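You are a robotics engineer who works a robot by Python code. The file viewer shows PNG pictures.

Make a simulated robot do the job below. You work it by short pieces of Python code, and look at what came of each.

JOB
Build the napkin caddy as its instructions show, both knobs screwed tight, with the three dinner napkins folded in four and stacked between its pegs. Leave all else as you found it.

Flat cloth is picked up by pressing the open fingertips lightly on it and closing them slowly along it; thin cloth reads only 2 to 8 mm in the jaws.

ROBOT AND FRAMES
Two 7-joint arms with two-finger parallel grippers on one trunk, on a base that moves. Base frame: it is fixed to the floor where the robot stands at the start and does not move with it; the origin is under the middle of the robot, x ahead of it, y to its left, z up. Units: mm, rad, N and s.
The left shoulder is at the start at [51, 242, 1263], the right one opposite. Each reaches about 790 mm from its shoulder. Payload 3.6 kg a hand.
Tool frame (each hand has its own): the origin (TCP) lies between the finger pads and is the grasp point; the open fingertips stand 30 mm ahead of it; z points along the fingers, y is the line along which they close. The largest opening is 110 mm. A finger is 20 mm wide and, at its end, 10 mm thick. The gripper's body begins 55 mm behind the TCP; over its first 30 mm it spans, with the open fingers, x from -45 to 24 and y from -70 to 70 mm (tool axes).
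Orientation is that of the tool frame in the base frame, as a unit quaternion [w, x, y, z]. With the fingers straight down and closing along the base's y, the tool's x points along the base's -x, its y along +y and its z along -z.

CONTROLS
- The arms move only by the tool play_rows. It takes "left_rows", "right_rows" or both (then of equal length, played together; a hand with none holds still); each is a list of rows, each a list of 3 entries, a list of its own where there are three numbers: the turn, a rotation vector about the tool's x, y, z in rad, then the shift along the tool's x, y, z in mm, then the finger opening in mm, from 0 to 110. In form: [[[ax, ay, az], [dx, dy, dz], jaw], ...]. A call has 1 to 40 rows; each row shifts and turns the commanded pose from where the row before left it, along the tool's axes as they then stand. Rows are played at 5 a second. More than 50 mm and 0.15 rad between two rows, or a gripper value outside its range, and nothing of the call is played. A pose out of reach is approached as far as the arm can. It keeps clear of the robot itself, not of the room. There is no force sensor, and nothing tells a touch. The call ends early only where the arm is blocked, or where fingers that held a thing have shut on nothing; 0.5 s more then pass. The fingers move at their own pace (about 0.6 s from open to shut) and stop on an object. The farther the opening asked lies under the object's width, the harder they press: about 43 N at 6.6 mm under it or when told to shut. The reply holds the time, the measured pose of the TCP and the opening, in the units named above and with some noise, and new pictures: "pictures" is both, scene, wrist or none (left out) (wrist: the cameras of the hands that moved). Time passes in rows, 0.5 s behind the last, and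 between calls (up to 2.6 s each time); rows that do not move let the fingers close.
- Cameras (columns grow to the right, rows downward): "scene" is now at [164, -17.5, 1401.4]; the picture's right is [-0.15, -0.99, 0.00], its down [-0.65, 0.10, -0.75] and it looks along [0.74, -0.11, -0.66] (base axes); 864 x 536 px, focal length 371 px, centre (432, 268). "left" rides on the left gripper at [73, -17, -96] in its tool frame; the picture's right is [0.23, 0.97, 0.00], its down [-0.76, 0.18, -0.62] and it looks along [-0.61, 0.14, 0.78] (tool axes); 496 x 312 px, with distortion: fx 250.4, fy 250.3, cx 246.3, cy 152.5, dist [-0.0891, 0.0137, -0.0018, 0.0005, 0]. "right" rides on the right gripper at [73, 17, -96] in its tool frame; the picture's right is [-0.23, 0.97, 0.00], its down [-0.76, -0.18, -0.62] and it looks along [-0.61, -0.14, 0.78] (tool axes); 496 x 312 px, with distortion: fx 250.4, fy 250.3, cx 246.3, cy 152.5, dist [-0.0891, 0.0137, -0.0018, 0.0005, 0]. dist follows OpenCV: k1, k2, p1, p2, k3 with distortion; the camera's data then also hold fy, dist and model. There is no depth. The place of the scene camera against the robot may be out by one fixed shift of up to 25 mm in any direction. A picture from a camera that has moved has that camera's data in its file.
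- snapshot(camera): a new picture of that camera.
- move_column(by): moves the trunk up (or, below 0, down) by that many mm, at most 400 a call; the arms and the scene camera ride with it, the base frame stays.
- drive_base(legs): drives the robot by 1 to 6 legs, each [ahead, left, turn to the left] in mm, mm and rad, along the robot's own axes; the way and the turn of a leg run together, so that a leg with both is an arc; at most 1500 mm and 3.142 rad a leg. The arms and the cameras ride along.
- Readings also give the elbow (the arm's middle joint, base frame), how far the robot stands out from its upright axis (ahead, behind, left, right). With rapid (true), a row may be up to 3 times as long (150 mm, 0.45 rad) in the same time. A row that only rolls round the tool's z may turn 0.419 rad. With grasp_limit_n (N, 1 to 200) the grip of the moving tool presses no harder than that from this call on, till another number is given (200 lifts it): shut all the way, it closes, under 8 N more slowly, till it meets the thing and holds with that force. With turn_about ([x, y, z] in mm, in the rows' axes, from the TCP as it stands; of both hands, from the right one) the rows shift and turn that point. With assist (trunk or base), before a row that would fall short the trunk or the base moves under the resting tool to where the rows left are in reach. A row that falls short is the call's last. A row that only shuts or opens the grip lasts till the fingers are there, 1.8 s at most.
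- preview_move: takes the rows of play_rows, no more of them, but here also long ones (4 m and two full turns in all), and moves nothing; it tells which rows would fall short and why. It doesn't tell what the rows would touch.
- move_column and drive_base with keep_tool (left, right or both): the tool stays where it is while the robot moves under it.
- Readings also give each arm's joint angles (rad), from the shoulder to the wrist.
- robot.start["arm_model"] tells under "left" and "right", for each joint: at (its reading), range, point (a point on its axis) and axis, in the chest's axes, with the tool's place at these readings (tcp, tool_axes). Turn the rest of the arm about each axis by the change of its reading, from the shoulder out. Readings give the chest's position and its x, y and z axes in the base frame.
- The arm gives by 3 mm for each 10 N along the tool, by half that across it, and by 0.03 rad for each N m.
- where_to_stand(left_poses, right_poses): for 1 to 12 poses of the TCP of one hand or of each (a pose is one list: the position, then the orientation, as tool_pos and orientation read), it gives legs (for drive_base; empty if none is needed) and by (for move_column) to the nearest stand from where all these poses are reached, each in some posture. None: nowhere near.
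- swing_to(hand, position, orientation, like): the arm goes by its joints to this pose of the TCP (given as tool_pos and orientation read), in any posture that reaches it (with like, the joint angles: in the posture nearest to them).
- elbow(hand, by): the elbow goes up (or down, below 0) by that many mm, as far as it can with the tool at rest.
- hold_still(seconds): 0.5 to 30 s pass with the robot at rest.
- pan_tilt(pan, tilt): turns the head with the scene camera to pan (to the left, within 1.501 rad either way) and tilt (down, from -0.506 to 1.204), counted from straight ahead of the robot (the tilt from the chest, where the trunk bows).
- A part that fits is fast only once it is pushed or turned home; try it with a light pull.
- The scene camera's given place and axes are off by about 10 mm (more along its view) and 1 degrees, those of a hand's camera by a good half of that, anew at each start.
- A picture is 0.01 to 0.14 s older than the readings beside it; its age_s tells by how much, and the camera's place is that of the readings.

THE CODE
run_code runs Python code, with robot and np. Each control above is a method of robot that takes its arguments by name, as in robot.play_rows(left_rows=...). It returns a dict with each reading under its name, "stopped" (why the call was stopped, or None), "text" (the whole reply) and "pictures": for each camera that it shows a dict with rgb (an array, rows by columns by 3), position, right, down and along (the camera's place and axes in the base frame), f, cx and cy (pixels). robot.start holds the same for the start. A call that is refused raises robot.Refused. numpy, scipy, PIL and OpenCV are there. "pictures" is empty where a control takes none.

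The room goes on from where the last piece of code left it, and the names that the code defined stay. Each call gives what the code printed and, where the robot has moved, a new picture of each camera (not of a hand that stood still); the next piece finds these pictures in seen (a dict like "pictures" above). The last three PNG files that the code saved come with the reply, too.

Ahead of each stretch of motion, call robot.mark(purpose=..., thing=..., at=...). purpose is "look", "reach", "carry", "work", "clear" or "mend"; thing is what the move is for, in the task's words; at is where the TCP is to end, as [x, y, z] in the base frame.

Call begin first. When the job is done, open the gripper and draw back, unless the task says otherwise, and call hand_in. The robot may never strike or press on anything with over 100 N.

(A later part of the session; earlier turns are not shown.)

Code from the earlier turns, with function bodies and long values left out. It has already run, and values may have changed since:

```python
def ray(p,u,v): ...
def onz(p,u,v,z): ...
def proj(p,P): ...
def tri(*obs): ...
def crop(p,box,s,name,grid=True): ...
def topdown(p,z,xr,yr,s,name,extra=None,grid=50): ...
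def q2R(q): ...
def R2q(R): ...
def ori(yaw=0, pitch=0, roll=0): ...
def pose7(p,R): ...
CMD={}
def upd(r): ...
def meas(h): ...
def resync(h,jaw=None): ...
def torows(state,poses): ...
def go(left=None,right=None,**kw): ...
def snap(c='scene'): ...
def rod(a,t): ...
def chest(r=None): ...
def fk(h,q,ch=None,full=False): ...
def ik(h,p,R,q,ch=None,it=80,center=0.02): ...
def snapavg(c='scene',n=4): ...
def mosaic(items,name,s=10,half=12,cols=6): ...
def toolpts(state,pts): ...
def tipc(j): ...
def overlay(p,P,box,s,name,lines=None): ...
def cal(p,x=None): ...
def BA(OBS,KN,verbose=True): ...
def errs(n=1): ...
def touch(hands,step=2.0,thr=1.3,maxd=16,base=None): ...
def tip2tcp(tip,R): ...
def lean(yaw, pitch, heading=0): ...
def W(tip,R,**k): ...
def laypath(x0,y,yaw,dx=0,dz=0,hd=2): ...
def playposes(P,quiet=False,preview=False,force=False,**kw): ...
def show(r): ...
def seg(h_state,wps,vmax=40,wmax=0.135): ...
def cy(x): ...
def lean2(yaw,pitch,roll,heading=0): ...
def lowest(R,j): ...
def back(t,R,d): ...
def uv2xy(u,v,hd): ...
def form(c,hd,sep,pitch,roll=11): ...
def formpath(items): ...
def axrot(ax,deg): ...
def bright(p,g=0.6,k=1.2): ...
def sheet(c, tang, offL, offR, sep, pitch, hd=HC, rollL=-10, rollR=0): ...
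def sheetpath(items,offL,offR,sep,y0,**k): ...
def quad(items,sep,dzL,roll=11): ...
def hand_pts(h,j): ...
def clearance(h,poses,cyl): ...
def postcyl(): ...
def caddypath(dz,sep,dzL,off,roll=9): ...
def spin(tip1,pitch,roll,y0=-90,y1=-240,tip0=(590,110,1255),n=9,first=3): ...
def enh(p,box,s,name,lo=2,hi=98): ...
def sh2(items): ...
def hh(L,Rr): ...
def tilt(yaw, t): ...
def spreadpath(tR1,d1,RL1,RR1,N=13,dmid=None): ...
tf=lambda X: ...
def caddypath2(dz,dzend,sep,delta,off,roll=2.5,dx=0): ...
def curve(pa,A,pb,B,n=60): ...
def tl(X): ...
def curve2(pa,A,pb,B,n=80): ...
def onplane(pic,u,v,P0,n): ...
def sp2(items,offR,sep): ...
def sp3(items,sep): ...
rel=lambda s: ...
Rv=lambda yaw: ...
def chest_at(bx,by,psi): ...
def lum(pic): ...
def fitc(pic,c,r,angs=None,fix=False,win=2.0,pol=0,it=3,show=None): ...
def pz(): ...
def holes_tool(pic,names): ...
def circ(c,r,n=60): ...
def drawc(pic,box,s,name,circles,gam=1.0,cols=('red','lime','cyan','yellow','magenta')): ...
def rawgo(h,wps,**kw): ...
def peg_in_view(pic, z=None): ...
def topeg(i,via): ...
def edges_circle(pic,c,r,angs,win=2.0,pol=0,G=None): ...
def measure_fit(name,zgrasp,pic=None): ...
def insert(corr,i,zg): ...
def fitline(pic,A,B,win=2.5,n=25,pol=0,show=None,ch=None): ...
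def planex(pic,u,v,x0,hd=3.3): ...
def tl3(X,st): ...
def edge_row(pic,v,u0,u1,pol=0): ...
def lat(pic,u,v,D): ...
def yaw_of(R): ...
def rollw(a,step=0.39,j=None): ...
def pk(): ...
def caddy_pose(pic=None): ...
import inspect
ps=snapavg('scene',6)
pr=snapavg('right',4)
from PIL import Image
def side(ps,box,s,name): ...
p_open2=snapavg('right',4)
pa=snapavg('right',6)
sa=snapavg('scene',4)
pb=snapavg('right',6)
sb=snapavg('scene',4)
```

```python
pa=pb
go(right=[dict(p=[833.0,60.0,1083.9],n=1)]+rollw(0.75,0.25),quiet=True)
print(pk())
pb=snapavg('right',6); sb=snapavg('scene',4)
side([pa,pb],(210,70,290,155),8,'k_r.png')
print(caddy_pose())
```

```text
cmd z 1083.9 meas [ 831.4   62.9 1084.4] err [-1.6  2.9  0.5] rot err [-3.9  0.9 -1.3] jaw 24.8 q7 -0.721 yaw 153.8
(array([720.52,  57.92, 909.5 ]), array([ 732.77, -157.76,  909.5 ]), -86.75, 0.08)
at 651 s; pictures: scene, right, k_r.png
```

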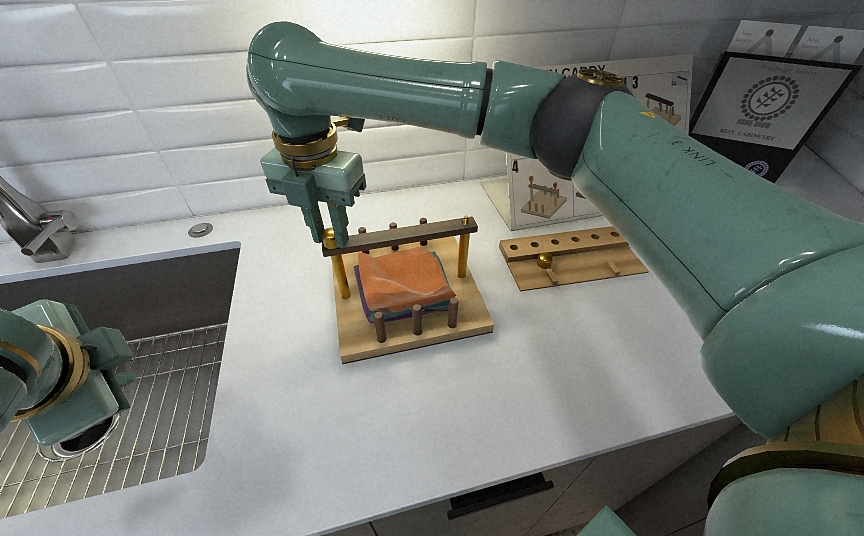

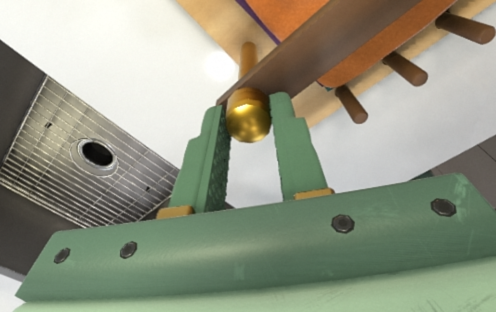

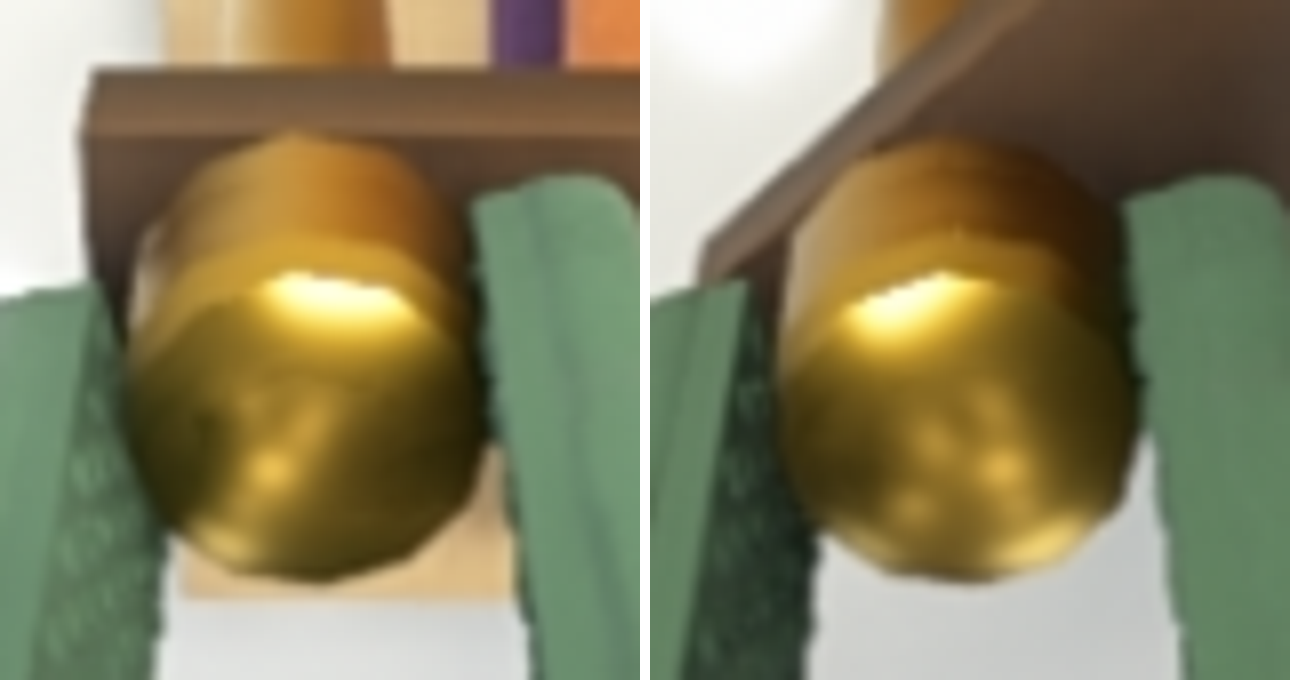

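```python
print(rollw(0.28,0.14))
def orbit(a,c,e,z0,dz,step=0.14):
    y0=np.radians(yaw_of(CMD['right'][1])) if False else None
    return None
print(type(CMD['right']), CMD['right'])
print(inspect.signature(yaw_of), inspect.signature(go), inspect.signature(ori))
```

```text
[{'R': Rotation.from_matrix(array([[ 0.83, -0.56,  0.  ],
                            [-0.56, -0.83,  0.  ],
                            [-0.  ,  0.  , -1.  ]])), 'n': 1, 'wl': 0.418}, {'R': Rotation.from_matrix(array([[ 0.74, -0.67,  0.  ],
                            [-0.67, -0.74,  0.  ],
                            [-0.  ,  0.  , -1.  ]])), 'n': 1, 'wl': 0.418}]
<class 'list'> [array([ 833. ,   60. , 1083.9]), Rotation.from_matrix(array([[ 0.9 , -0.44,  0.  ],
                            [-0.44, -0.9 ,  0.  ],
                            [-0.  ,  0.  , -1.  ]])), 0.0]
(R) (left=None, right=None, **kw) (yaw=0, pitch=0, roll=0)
at 651 s; pictures: none, as the robot has not moved
```

```python
def orbit(a,c,e,z0,dz,step=0.14):
    w=rollw(a,step); out=[]
    for i,k in enumerate(w):
        xt=k['R'].as_matrix()[:,0]
        out.append(dict(p=[c[0]-e*xt[0],c[1]-e*xt[1],z0+dz*(i+1)/len(w)],R=k['R'],n=1))
    return out
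pa=pb
go(right=orbit(1.1,(833.7,60.8),2.1,1083.6,-0.5),quiet=True)
print(pk())
pb=snapavg('right',6)
side([pa,pb],(210,70,290,155),8,'k_r.png')
print(caddy_pose())
```

```text
cmd z 1083.1 meas [ 832.6   64.  1084. ] err [-1.08  1.1   0.9 ] rot err [1.4 4.3 3.1] jaw 24.8 q7 0.293 yaw 90.5
(array([720.59,  57.92, 909.5 ]), array([ 732.79, -157.76,  909.5 ]), -86.76, 0.08)
at 653 s; pictures: scene, right, k_r.png
```

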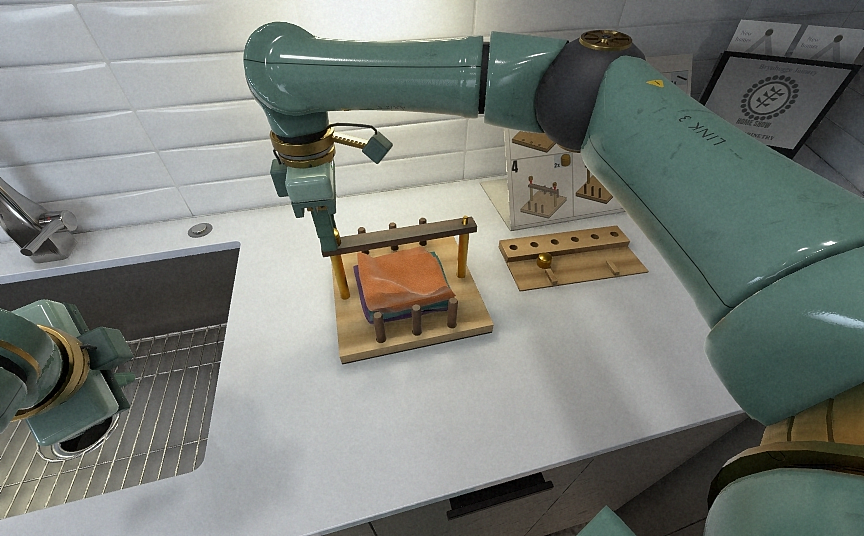

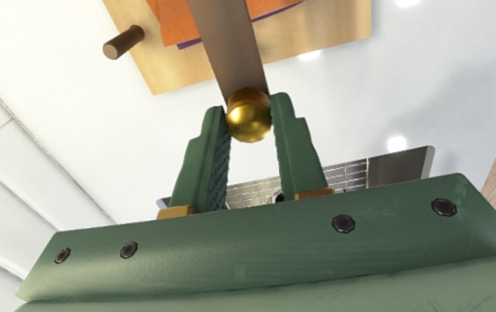

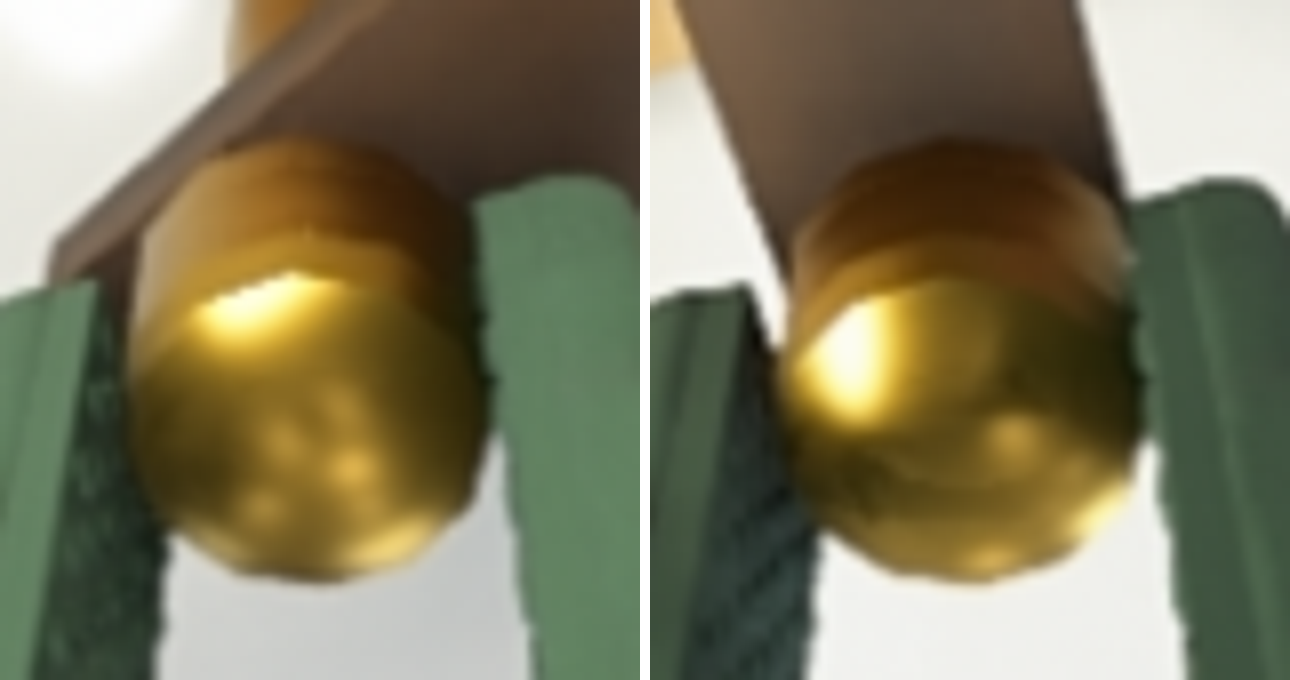

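```python
pa=pb
go(right=orbit(1.1,(833.3,60.9),2.1,1083.1,-0.6),quiet=True)
print(pk())
pb=snapavg('right',6)
side([pa,pb],(210,70,290,155),8,'k_r.png')
print(caddy_pose())
```

```text
cmd z 1082.5 meas [ 833.9   63.  1083.1] err [-1.26  1.13  0.6 ] rot err [ 4.4 -1.   6. ] jaw 24.8 q7 1.302 yaw 27.3
(array([720.63,  57.92, 909.5 ]), array([ 732.93, -157.75,  909.5 ]), -86.74, 0.12)
at 655 s; pictures: scene, right, k_r.png
```

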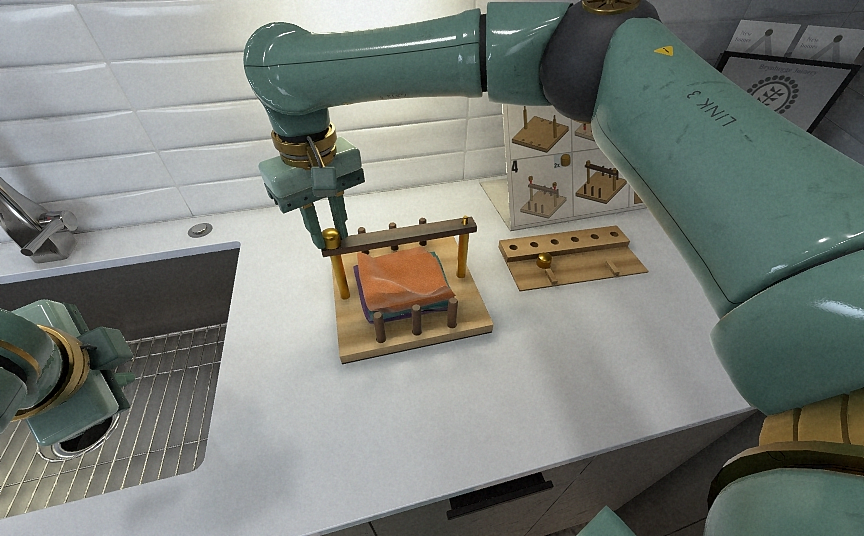

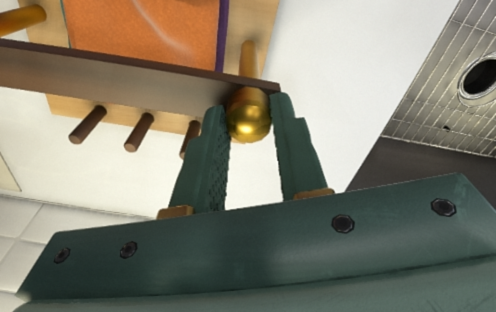

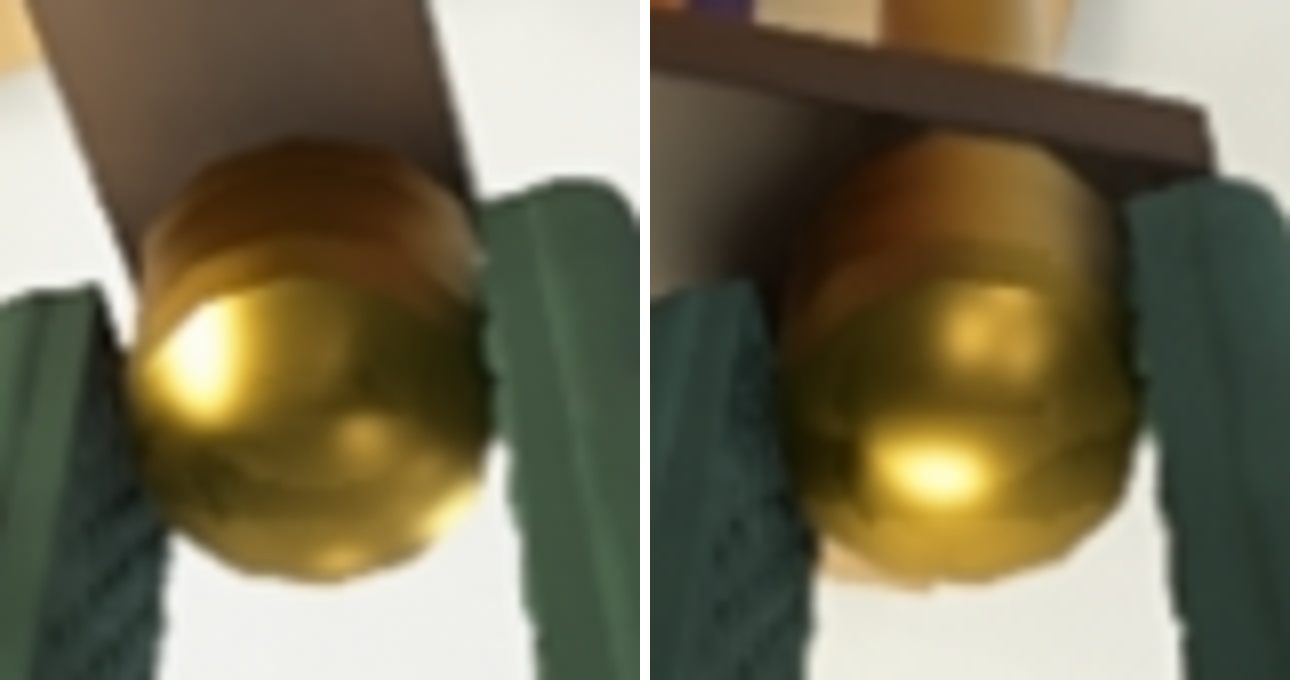

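```python
side([pr,pb],(215,65,290,115),10,'k_r.png')
sb=snapavg('scene',8)
side([ps,sb],(312,218,352,262),16,'k_s.png')
```

```text
at 655 s; pictures: k_r.png, k_s.png
```

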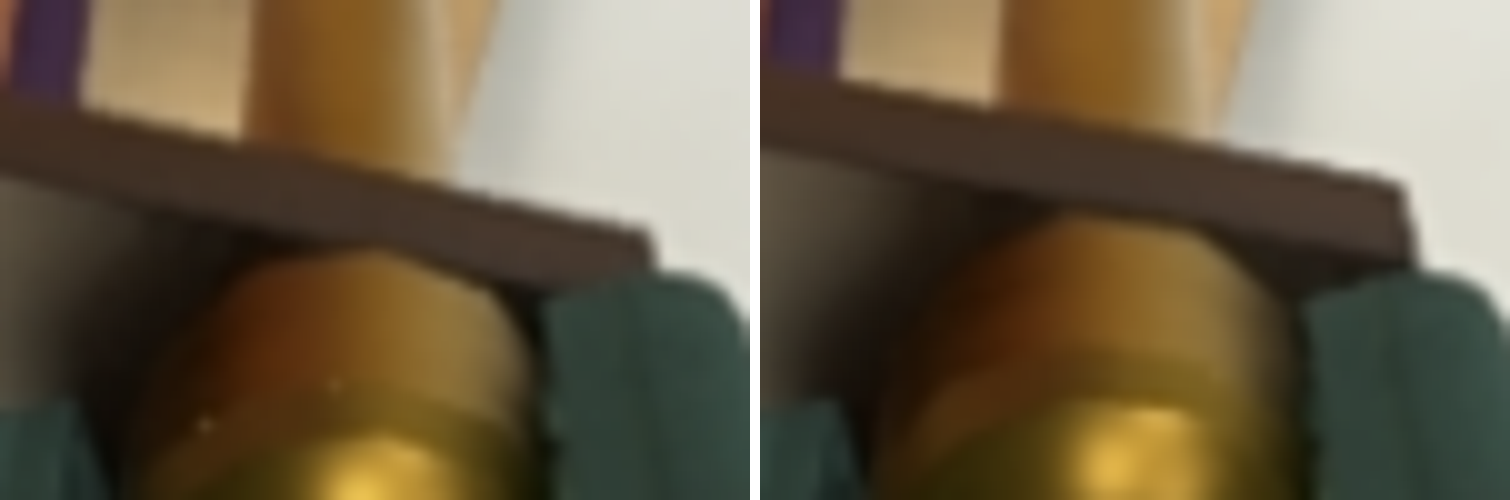

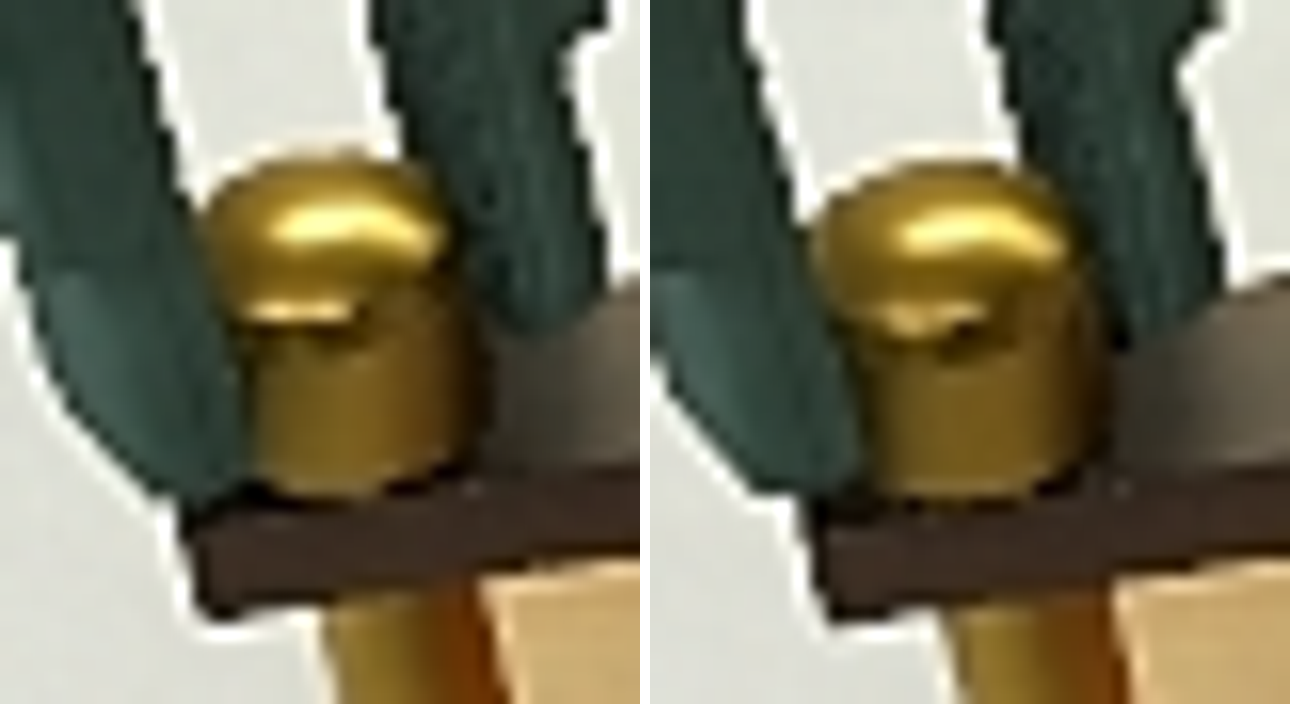

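```python
pa=pb
go(right=orbit(0.7,(833.0,61.0),2.1,1082.4,-0.4),quiet=True)
print(pk())
pb=snapavg('right',6)
side([pa,pb],(210,70,290,155),8,'k_r.png')
print(caddy_pose())
```

```text
cmd z 1082.0 meas [ 833.7   61.8 1082.7] err [-1.35  1.25  0.7 ] rot err [ 5.3 -6.6  0.8] jaw 24.8 q7 1.939 yaw -12.5
(array([720.61,  57.92, 909.5 ]), array([ 732.88, -157.75,  909.5 ]), -86.74, 0.09)
at 656 s; pictures: scene, right, k_r.png
```

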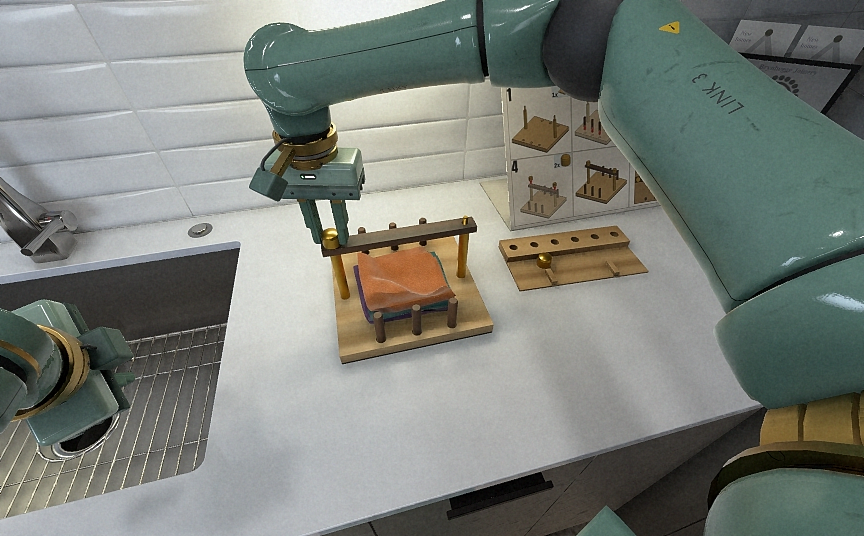

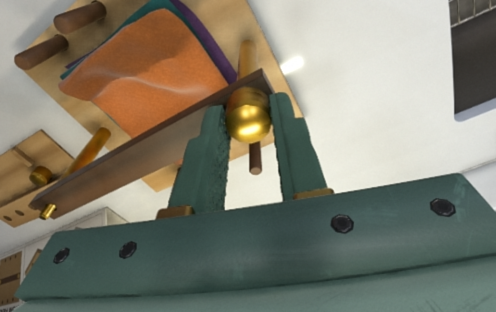

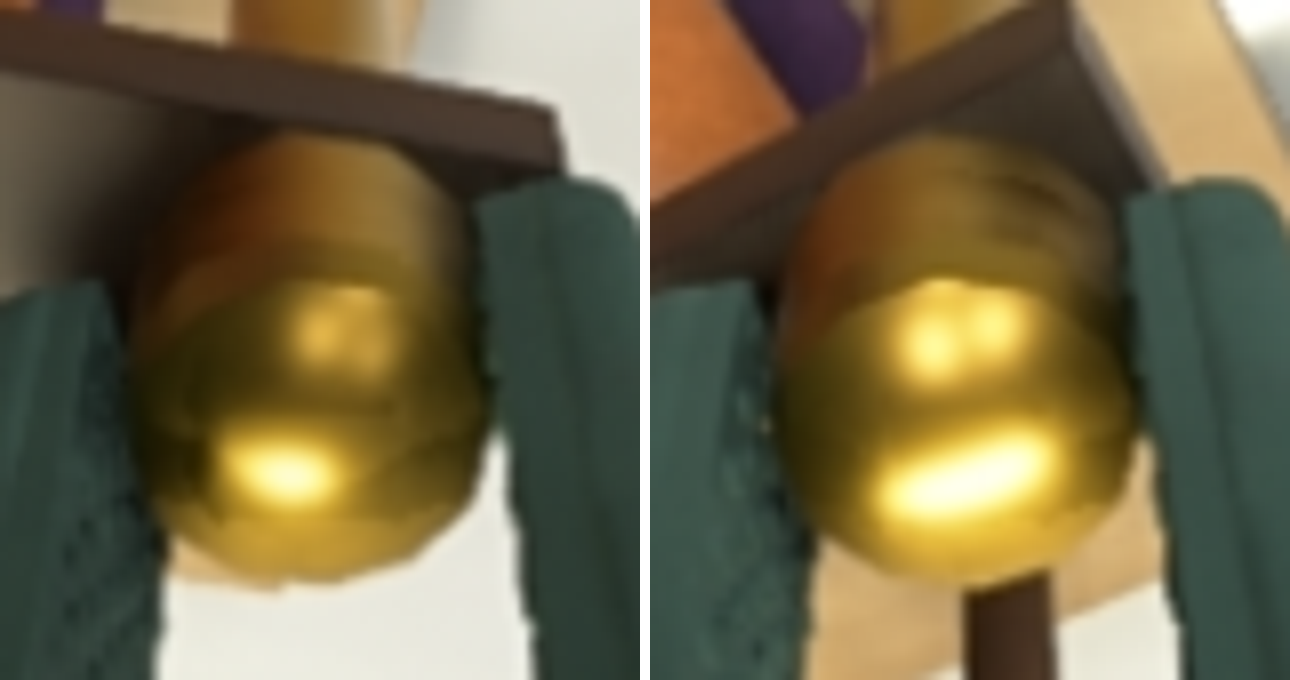

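```python
pa=pb
go(right=orbit(0.78,(833.0,61.0),2.1,1082.0,-0.5),quiet=True)
print(pk())
pb=snapavg('right',6)
side([pa,pb],(210,70,290,155),8,'k_r.png')
print(caddy_pose())
```

```text
cmd z 1081.5 meas [ 832.6   60.4 1082.2] err [-1.54  1.16  0.7 ] rot err [ 6.1 -5.6  4. ] jaw 24.8 q7 2.644 yaw -57.4
(array([720.57,  57.92, 909.5 ]), array([ 732.81, -157.75,  909.5 ]), -86.75, 0.11)
at 658 s; pictures: scene, right, k_r.png
```

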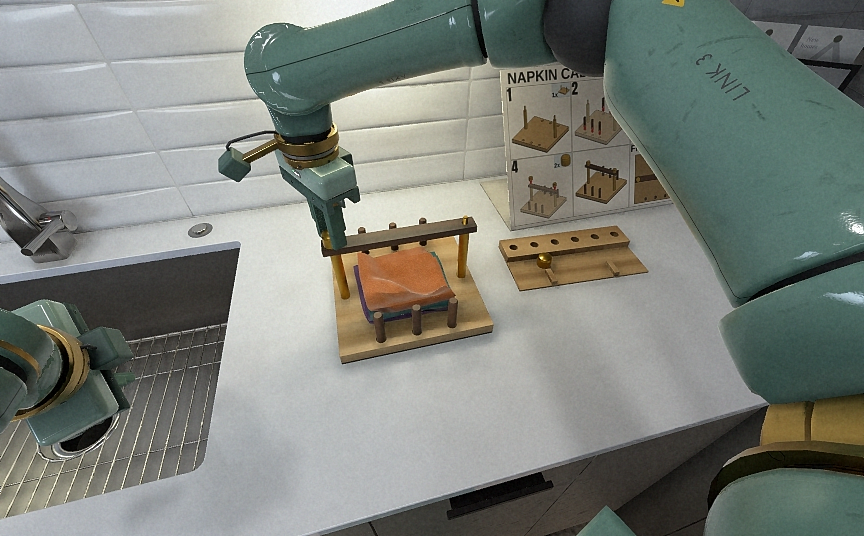

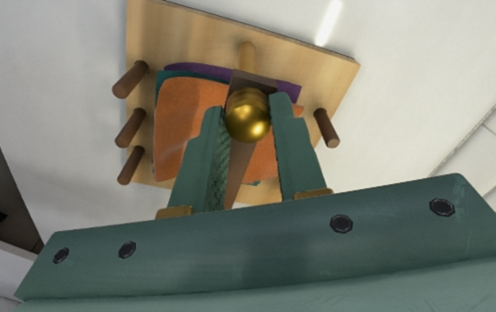

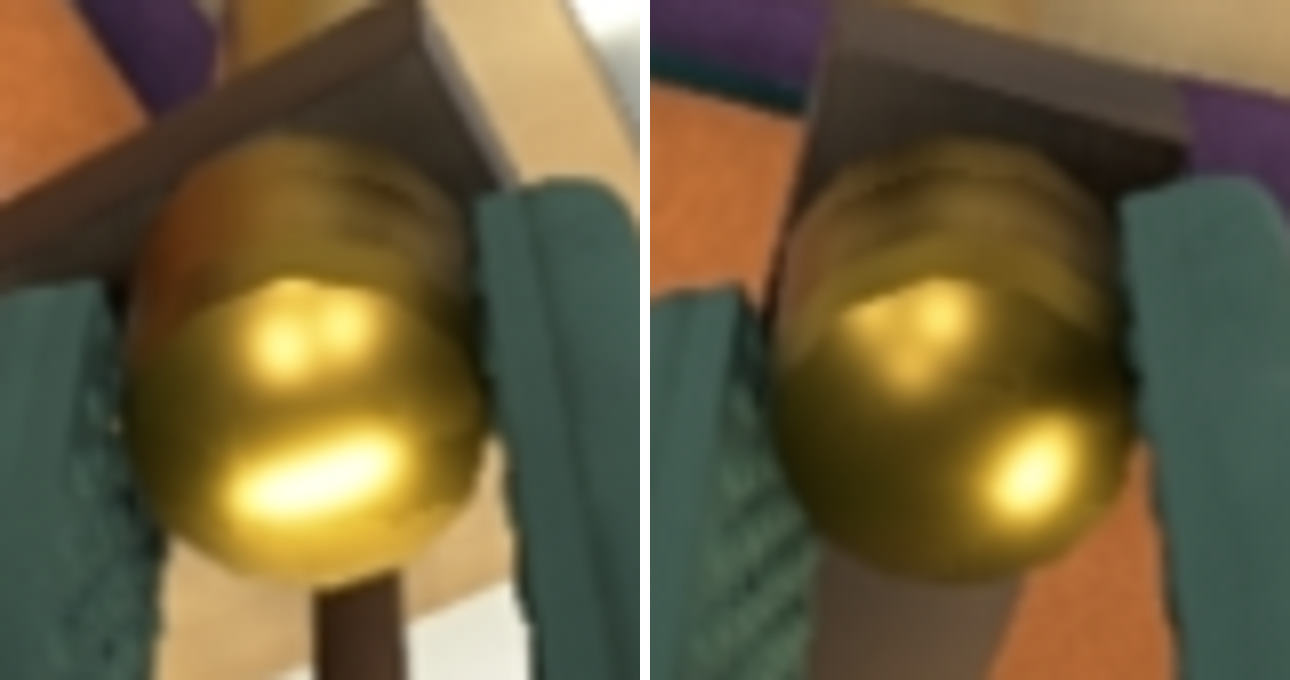

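```python
go(right=[dict(p=[833.6,59.2,1082.0],j=0,n=1),dict(j=36,n=1)],quiet=True)
go(right=[dict(p=[833.7,60.8,1084.8],n=1)]+rollw(-5.55,0.41),quiet=True)
print(pk())
p_open3=snapavg('right',4)
go(right=[dict(j=0,n=1),dict(d=[0,0,-1.0],n=1)],quiet=True)
print(pk())
pa=snapavg('right',6)
go(right=rollw(1.0,0.25),quiet=True)
print(pk())
pb=snapavg('right',6)
side([pa,pb],(210,70,290,155),8,'k_r.png')
side([p_open2,p_open3],(200,50,300,155),7,'k_o.png')
print(caddy_pose())
```

```text
cmd z 1084.8 meas [ 833.3   61.8 1084.9] err [-0.4  1.   0.1] rot err [-7.2 -0.8  5.7] jaw 35.9 q7 -2.402 yaw -99.5
cmd z 1083.8 meas [ 833.8   61.9 1084.7] err [0.1 1.1 0.9] rot err [-8.5  0.7  5.7] jaw 25.1 q7 -2.403 yaw -99.5
cmd z 1083.8 meas [ 833.5   62.  1084.4] err [-0.2  1.2  0.6] rot err [-7.1  4.7  3.8] jaw 25.1 q7 -1.51 yaw -156.7
(array([720.57,  57.92, 909.5 ]), array([ 732.74, -157.75,  909.5 ]), -86.77, 0.14)
at 665 s; pictures: scene, right, k_r.png, k_o.png
```

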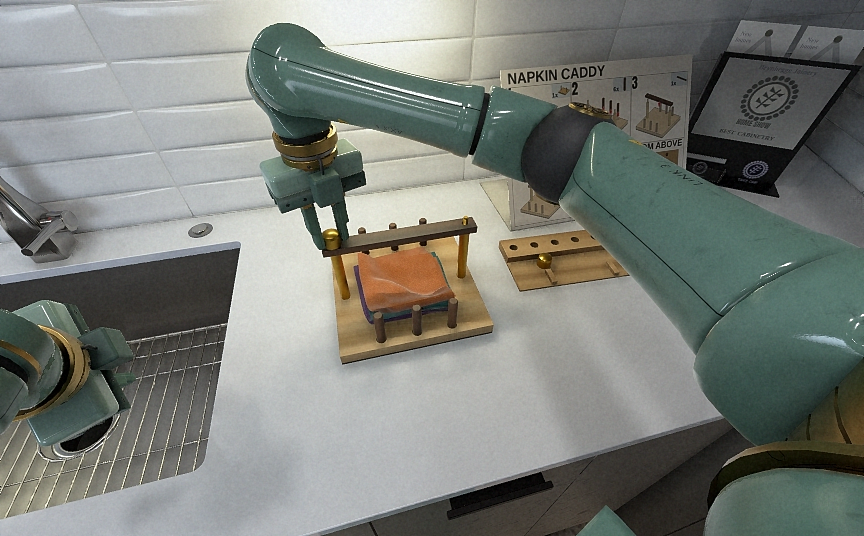

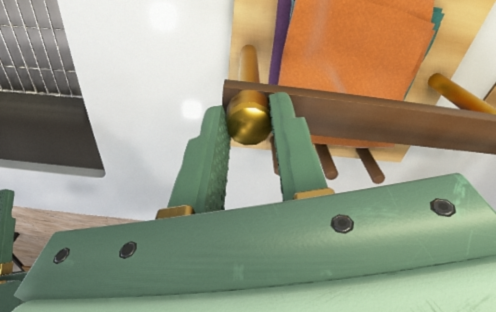

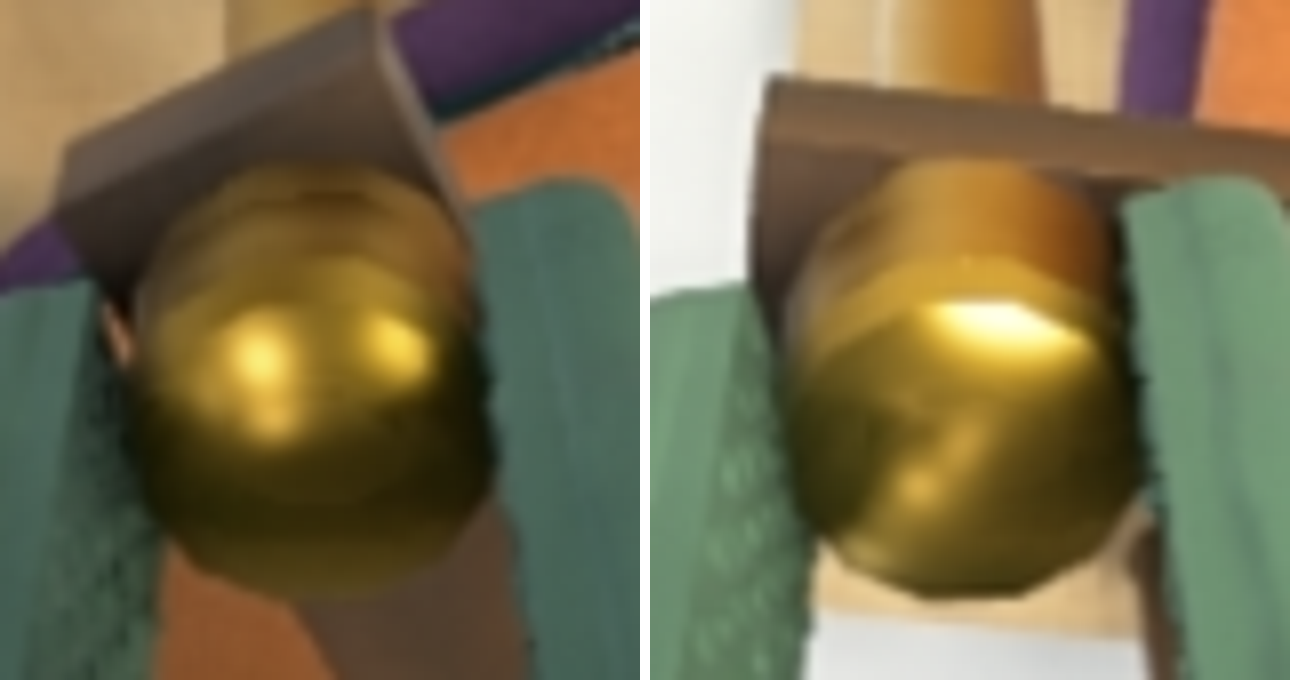

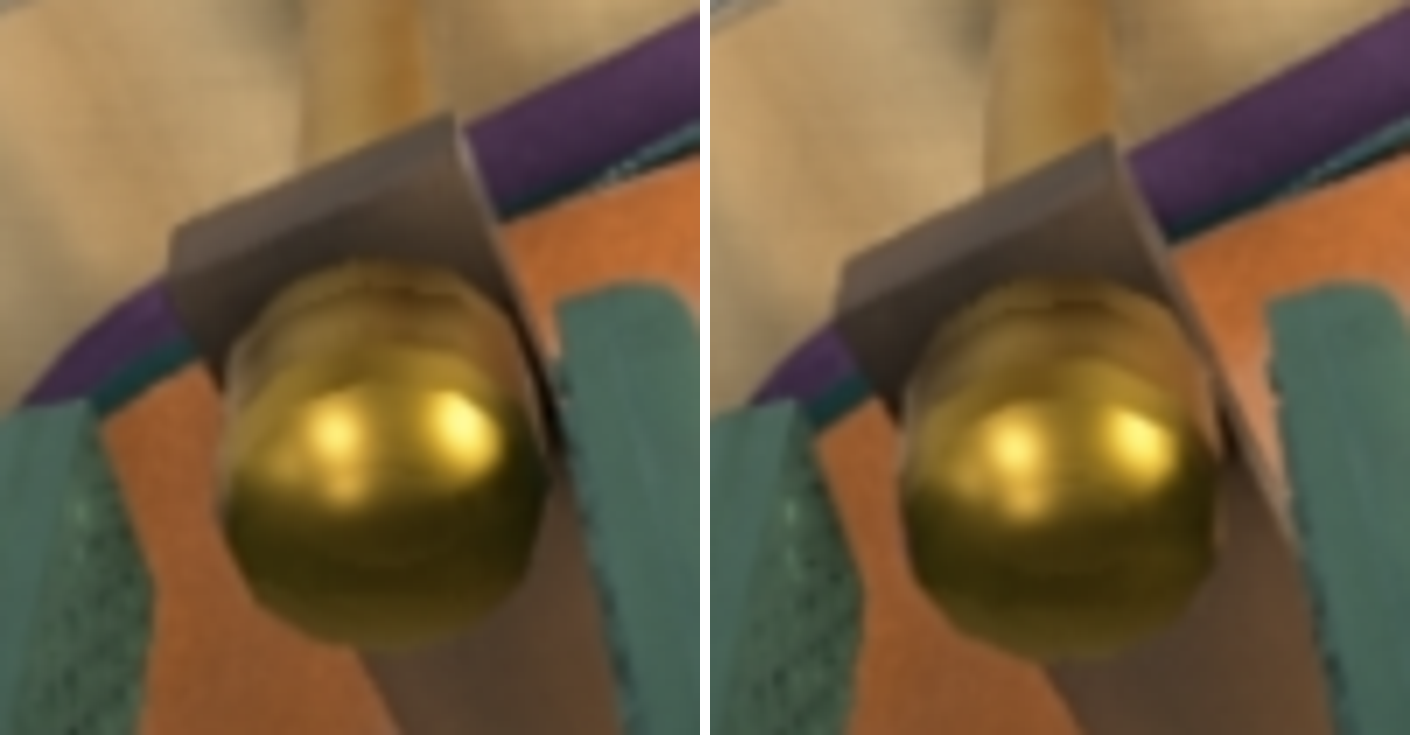

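```python
pa=pb
go(right=[dict(d=[0,0,-0.6],n=1)]+rollw(1.2,0.3),quiet=True)
print(pk())
pb=snapavg('right',6)
side([pa,pb],(210,70,290,155),8,'k_r.png')
print(caddy_pose())
```

```text
cmd z 1083.2 meas [ 833.    62.1 1083.7] err [-0.7  1.3  0.5] rot err [-1.4  7.1  5.6] jaw 25.1 q7 -0.408 yaw 134.5
(array([720.55,  57.92, 909.5 ]), array([ 732.75, -157.75,  909.5 ]), -86.76, 0.14)
at 666 s; pictures: scene, right, k_r.png
```

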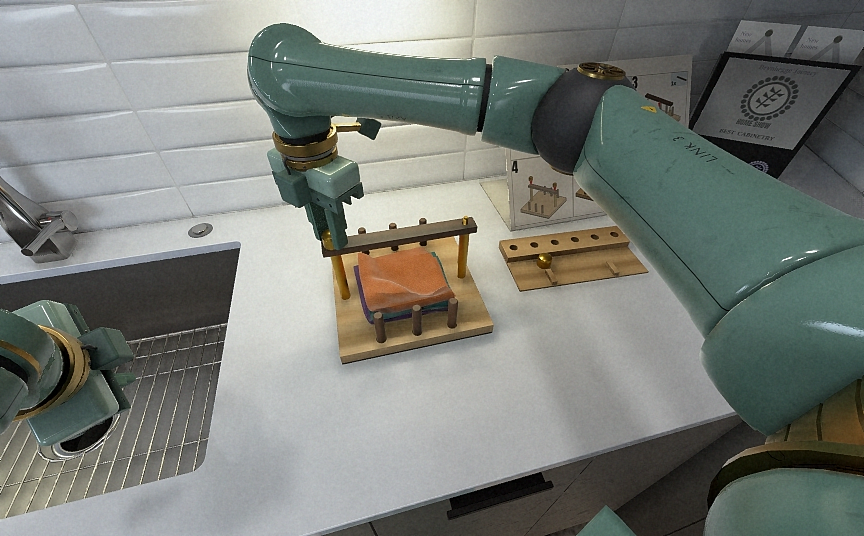

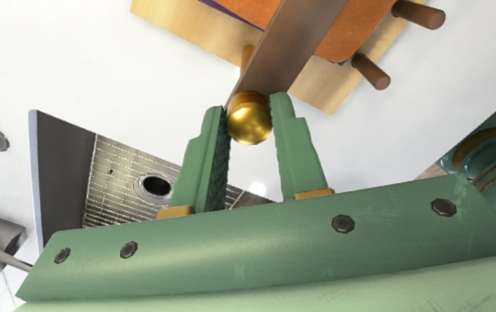

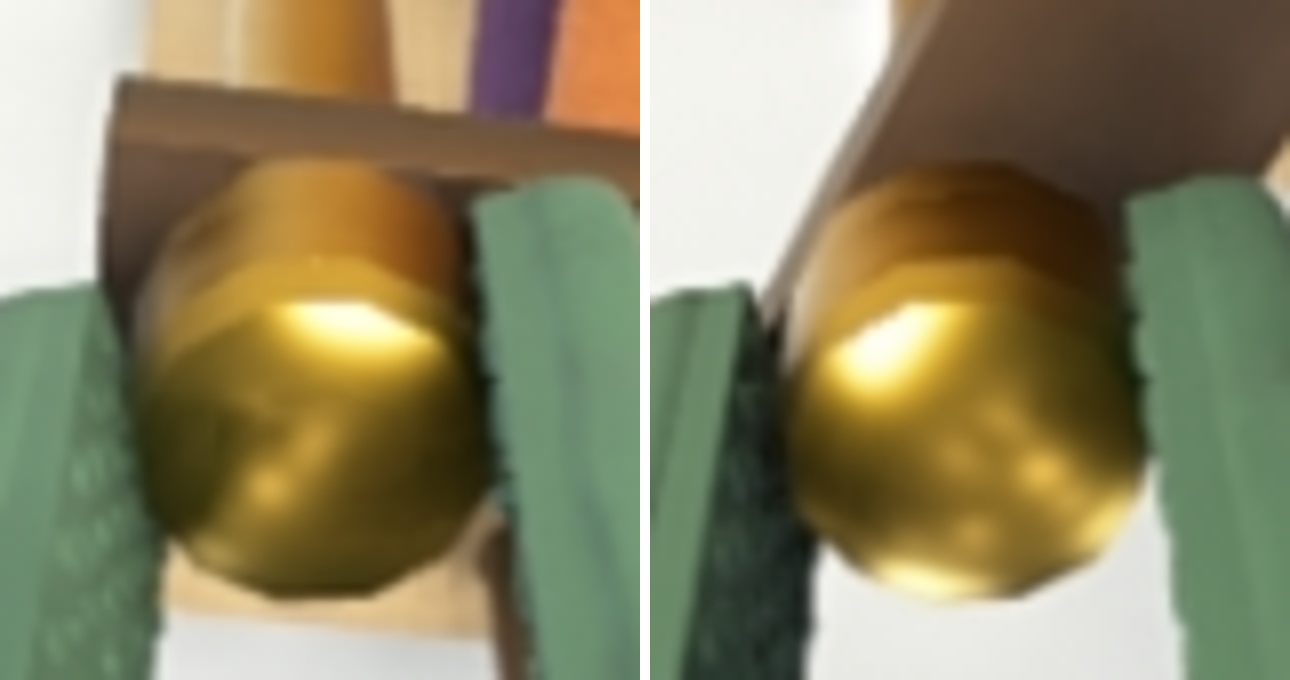

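```python
import re,io,contextlib
def rotz_err():
    s=pk(); 
    m=re.search(r'rot err \[([^\]]*)\]',s if isinstance(s,str) else '')
    return m
buf=io.StringIO()
with contextlib.redirect_stdout(buf):
    r_=pk()
print(type(r_), repr(r_), repr(buf.getvalue()))
def pks():
    b=io.StringIO()
    with contextlib.redirect_stdout(b):
        r_=pk()
    return (r_ if isinstance(r_,str) else b.getvalue()).strip()
def state():
    s=pks()
    e=[float(x) for x in re.search(r'rot err \[([^\]]*)\]',s).group(1).split()]
    q7=float(re.search(r'q7 (\S+)',s).group(1))
    return s,e,q7
def screw(step=0.5,dz=-0.25,qmax=2.66,ang0=None):
    if ang0 is None: ang0=caddy_pose()[2]
    while True:
        s,e,q7=state()
        a=min(step,(qmax-q7)/0.92)
        if a<0.08: return 'end'
        w=rollw(a,0.14)
        p0=CMD['right'][0].copy()
        go(right=[dict(p=p0+[0,0,dz*(i+1)/len(w)*a/step],R=k['R'],n=1) for i,k in enumerate(w)],quiet=True)
        s,e,q7=state(); cp=caddy_pose()
        print(s,'| caddy',cp[2],cp[3])
        if e[2]<-5 or abs(cp[2]-ang0)>0.8: return 'stop'
pa=pb
print(screw())
pb=snapavg('right',6)
side([pa,pb],(210,70,290,155),8,'k_r.png')
```

```text
<class 'str'> 'cmd z 1083.2 meas [ 833.    62.1 1083.7] err [-0.7  1.3  0.5] rot err [-1.4  7.1  5.6] jaw 25.1 q7 -0.408 yaw 134.5' ''
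cmd z 1083.0 meas [ 832.9   61.4 1083. ] err [-0.8   0.6   0.05] rot err [2.  6.  0.6] jaw 24.6 q7 0.047 yaw 106.1 | caddy -86.74 0.12
cmd z 1082.7 meas [ 832.6   62.1 1082.7] err [-1.1  1.3  0. ] rot err [  3.4   5.3 -10.2] jaw 24.8 q7 0.499 yaw 78.1 | caddy -86.73 0.1
stop
at 669 s; pictures: scene, right, k_r.png
```

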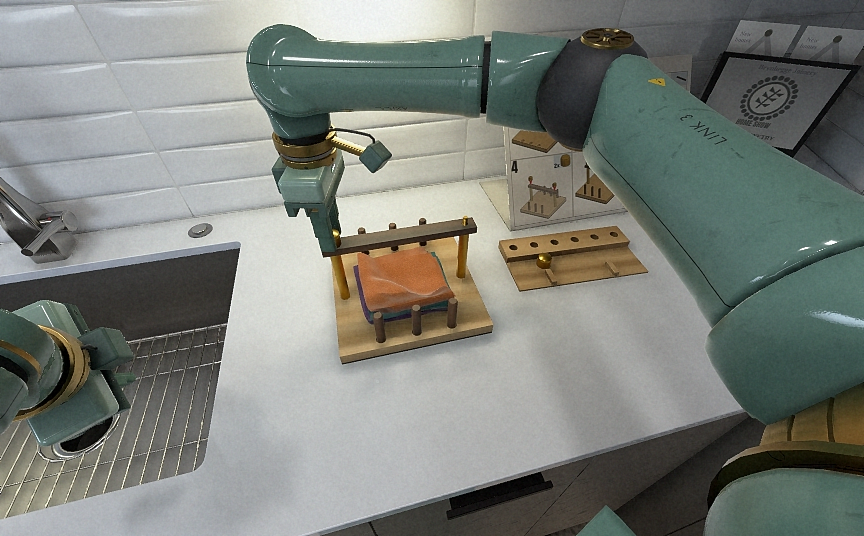

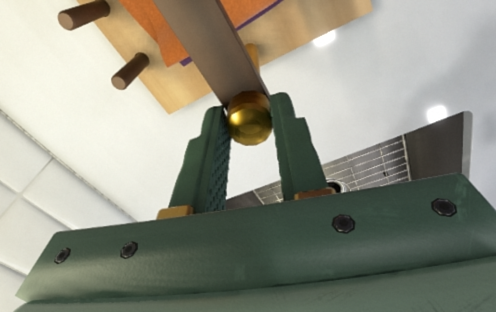

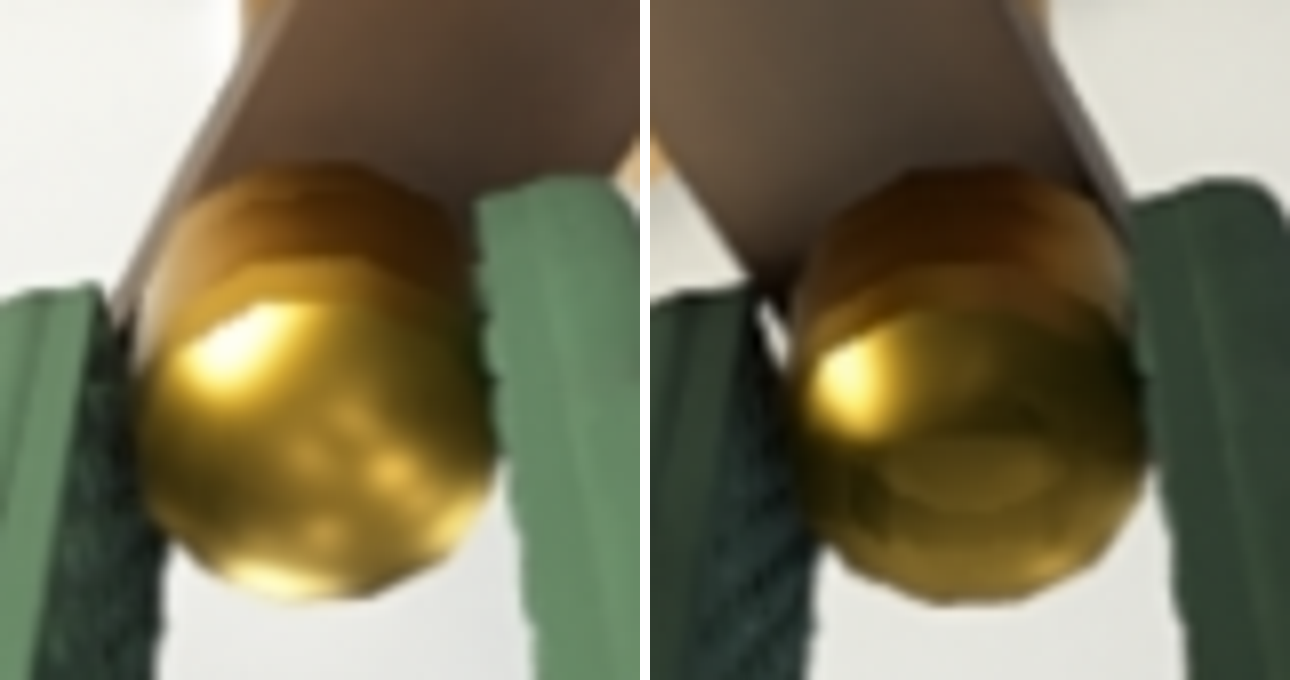

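```python
pa=pb
for i in range(2):
    go(right=rollw(0.1,0.05),quiet=True)
    s,e,q7=state(); cp=caddy_pose()
    print(s,'| caddy',cp[2],cp[3])
    if abs(cp[2]+86.75)>0.8: break
pb=snapavg('right',6)
side([pa,pb],(210,70,290,155),8,'k_r.png')
```

```text
cmd z 1082.7 meas [ 832.6   62.  1082.6] err [-1.1  1.2 -0.1] rot err [ 2.3 -3.2 -7.4] jaw 25.1 q7 0.592 yaw 72.2 | caddy -86.73 0.1
cmd z 1082.7 meas [ 832.5   62.  1082.6] err [-1.2  1.2 -0.1] rot err [ 2.8 -0.6 -8.1] jaw 25.3 q7 0.686 yaw 66.5 | caddy -86.75 0.1
at 670 s; pictures: scene, right, k_r.png
```

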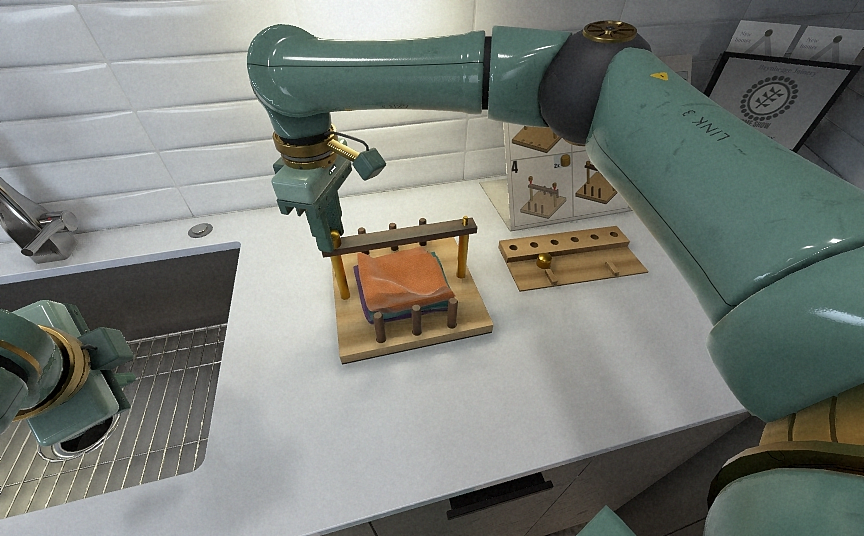

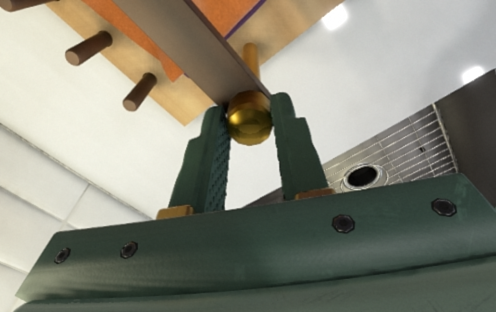

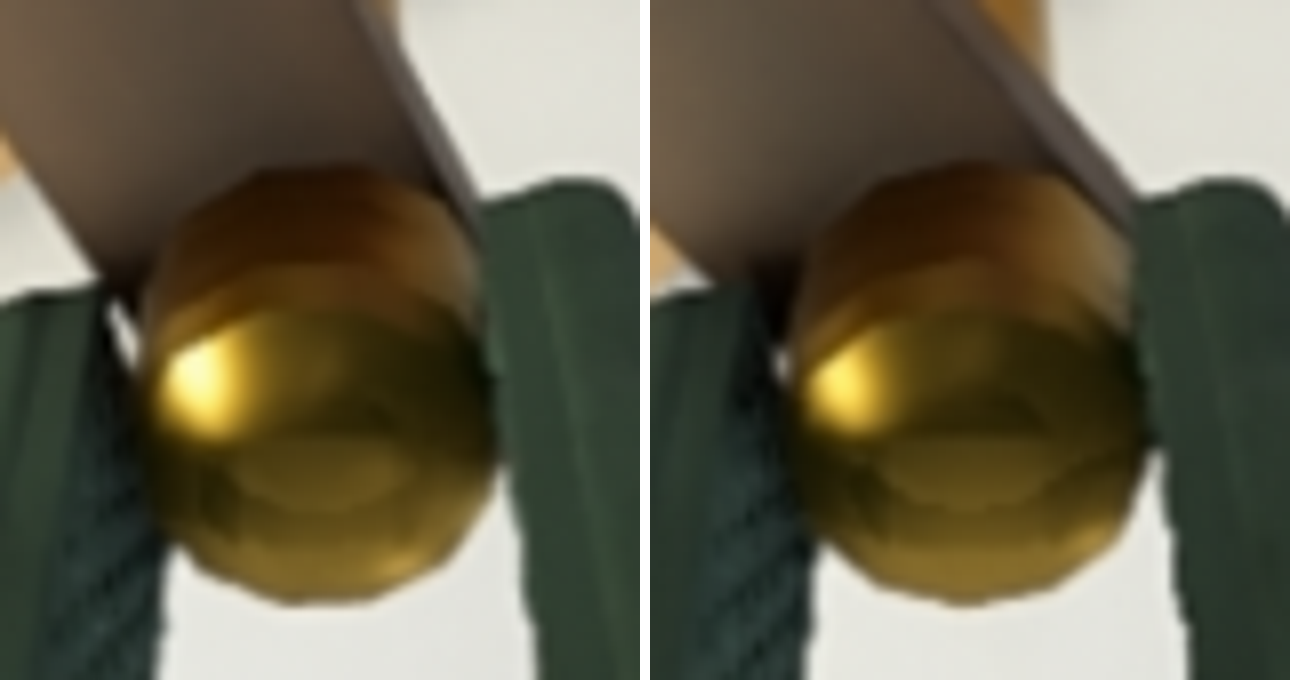

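```python
pics=[pb]
for i in range(2):
    go(right=rollw(0.26,0.09),quiet=True)
    s,e,q7=state(); cp=caddy_pose()
    print(s,'| caddy',cp[2],cp[3])
    pics.append(snapavg('right',6))
    if abs(cp[2]+86.75)>0.8: break
side(pics,(215,75,285,155),7,'k_r.png')
```

```text
cmd z 1082.7 meas [ 832.5   62.1 1082.3] err [-1.2  1.3 -0.4] rot err [ 2.7  3.5 -0.9] jaw 24.6 q7 0.93 yaw 51.2 | caddy -86.76 0.09
cmd z 1082.7 meas [ 832.9   62.4 1082.3] err [-0.8  1.6 -0.4] rot err [ 4.4 -0.7 -8.6] jaw 24.6 q7 1.164 yaw 36.7 | caddy -86.78 0.12
at 672 s; pictures: scene, right, k_r.png
```

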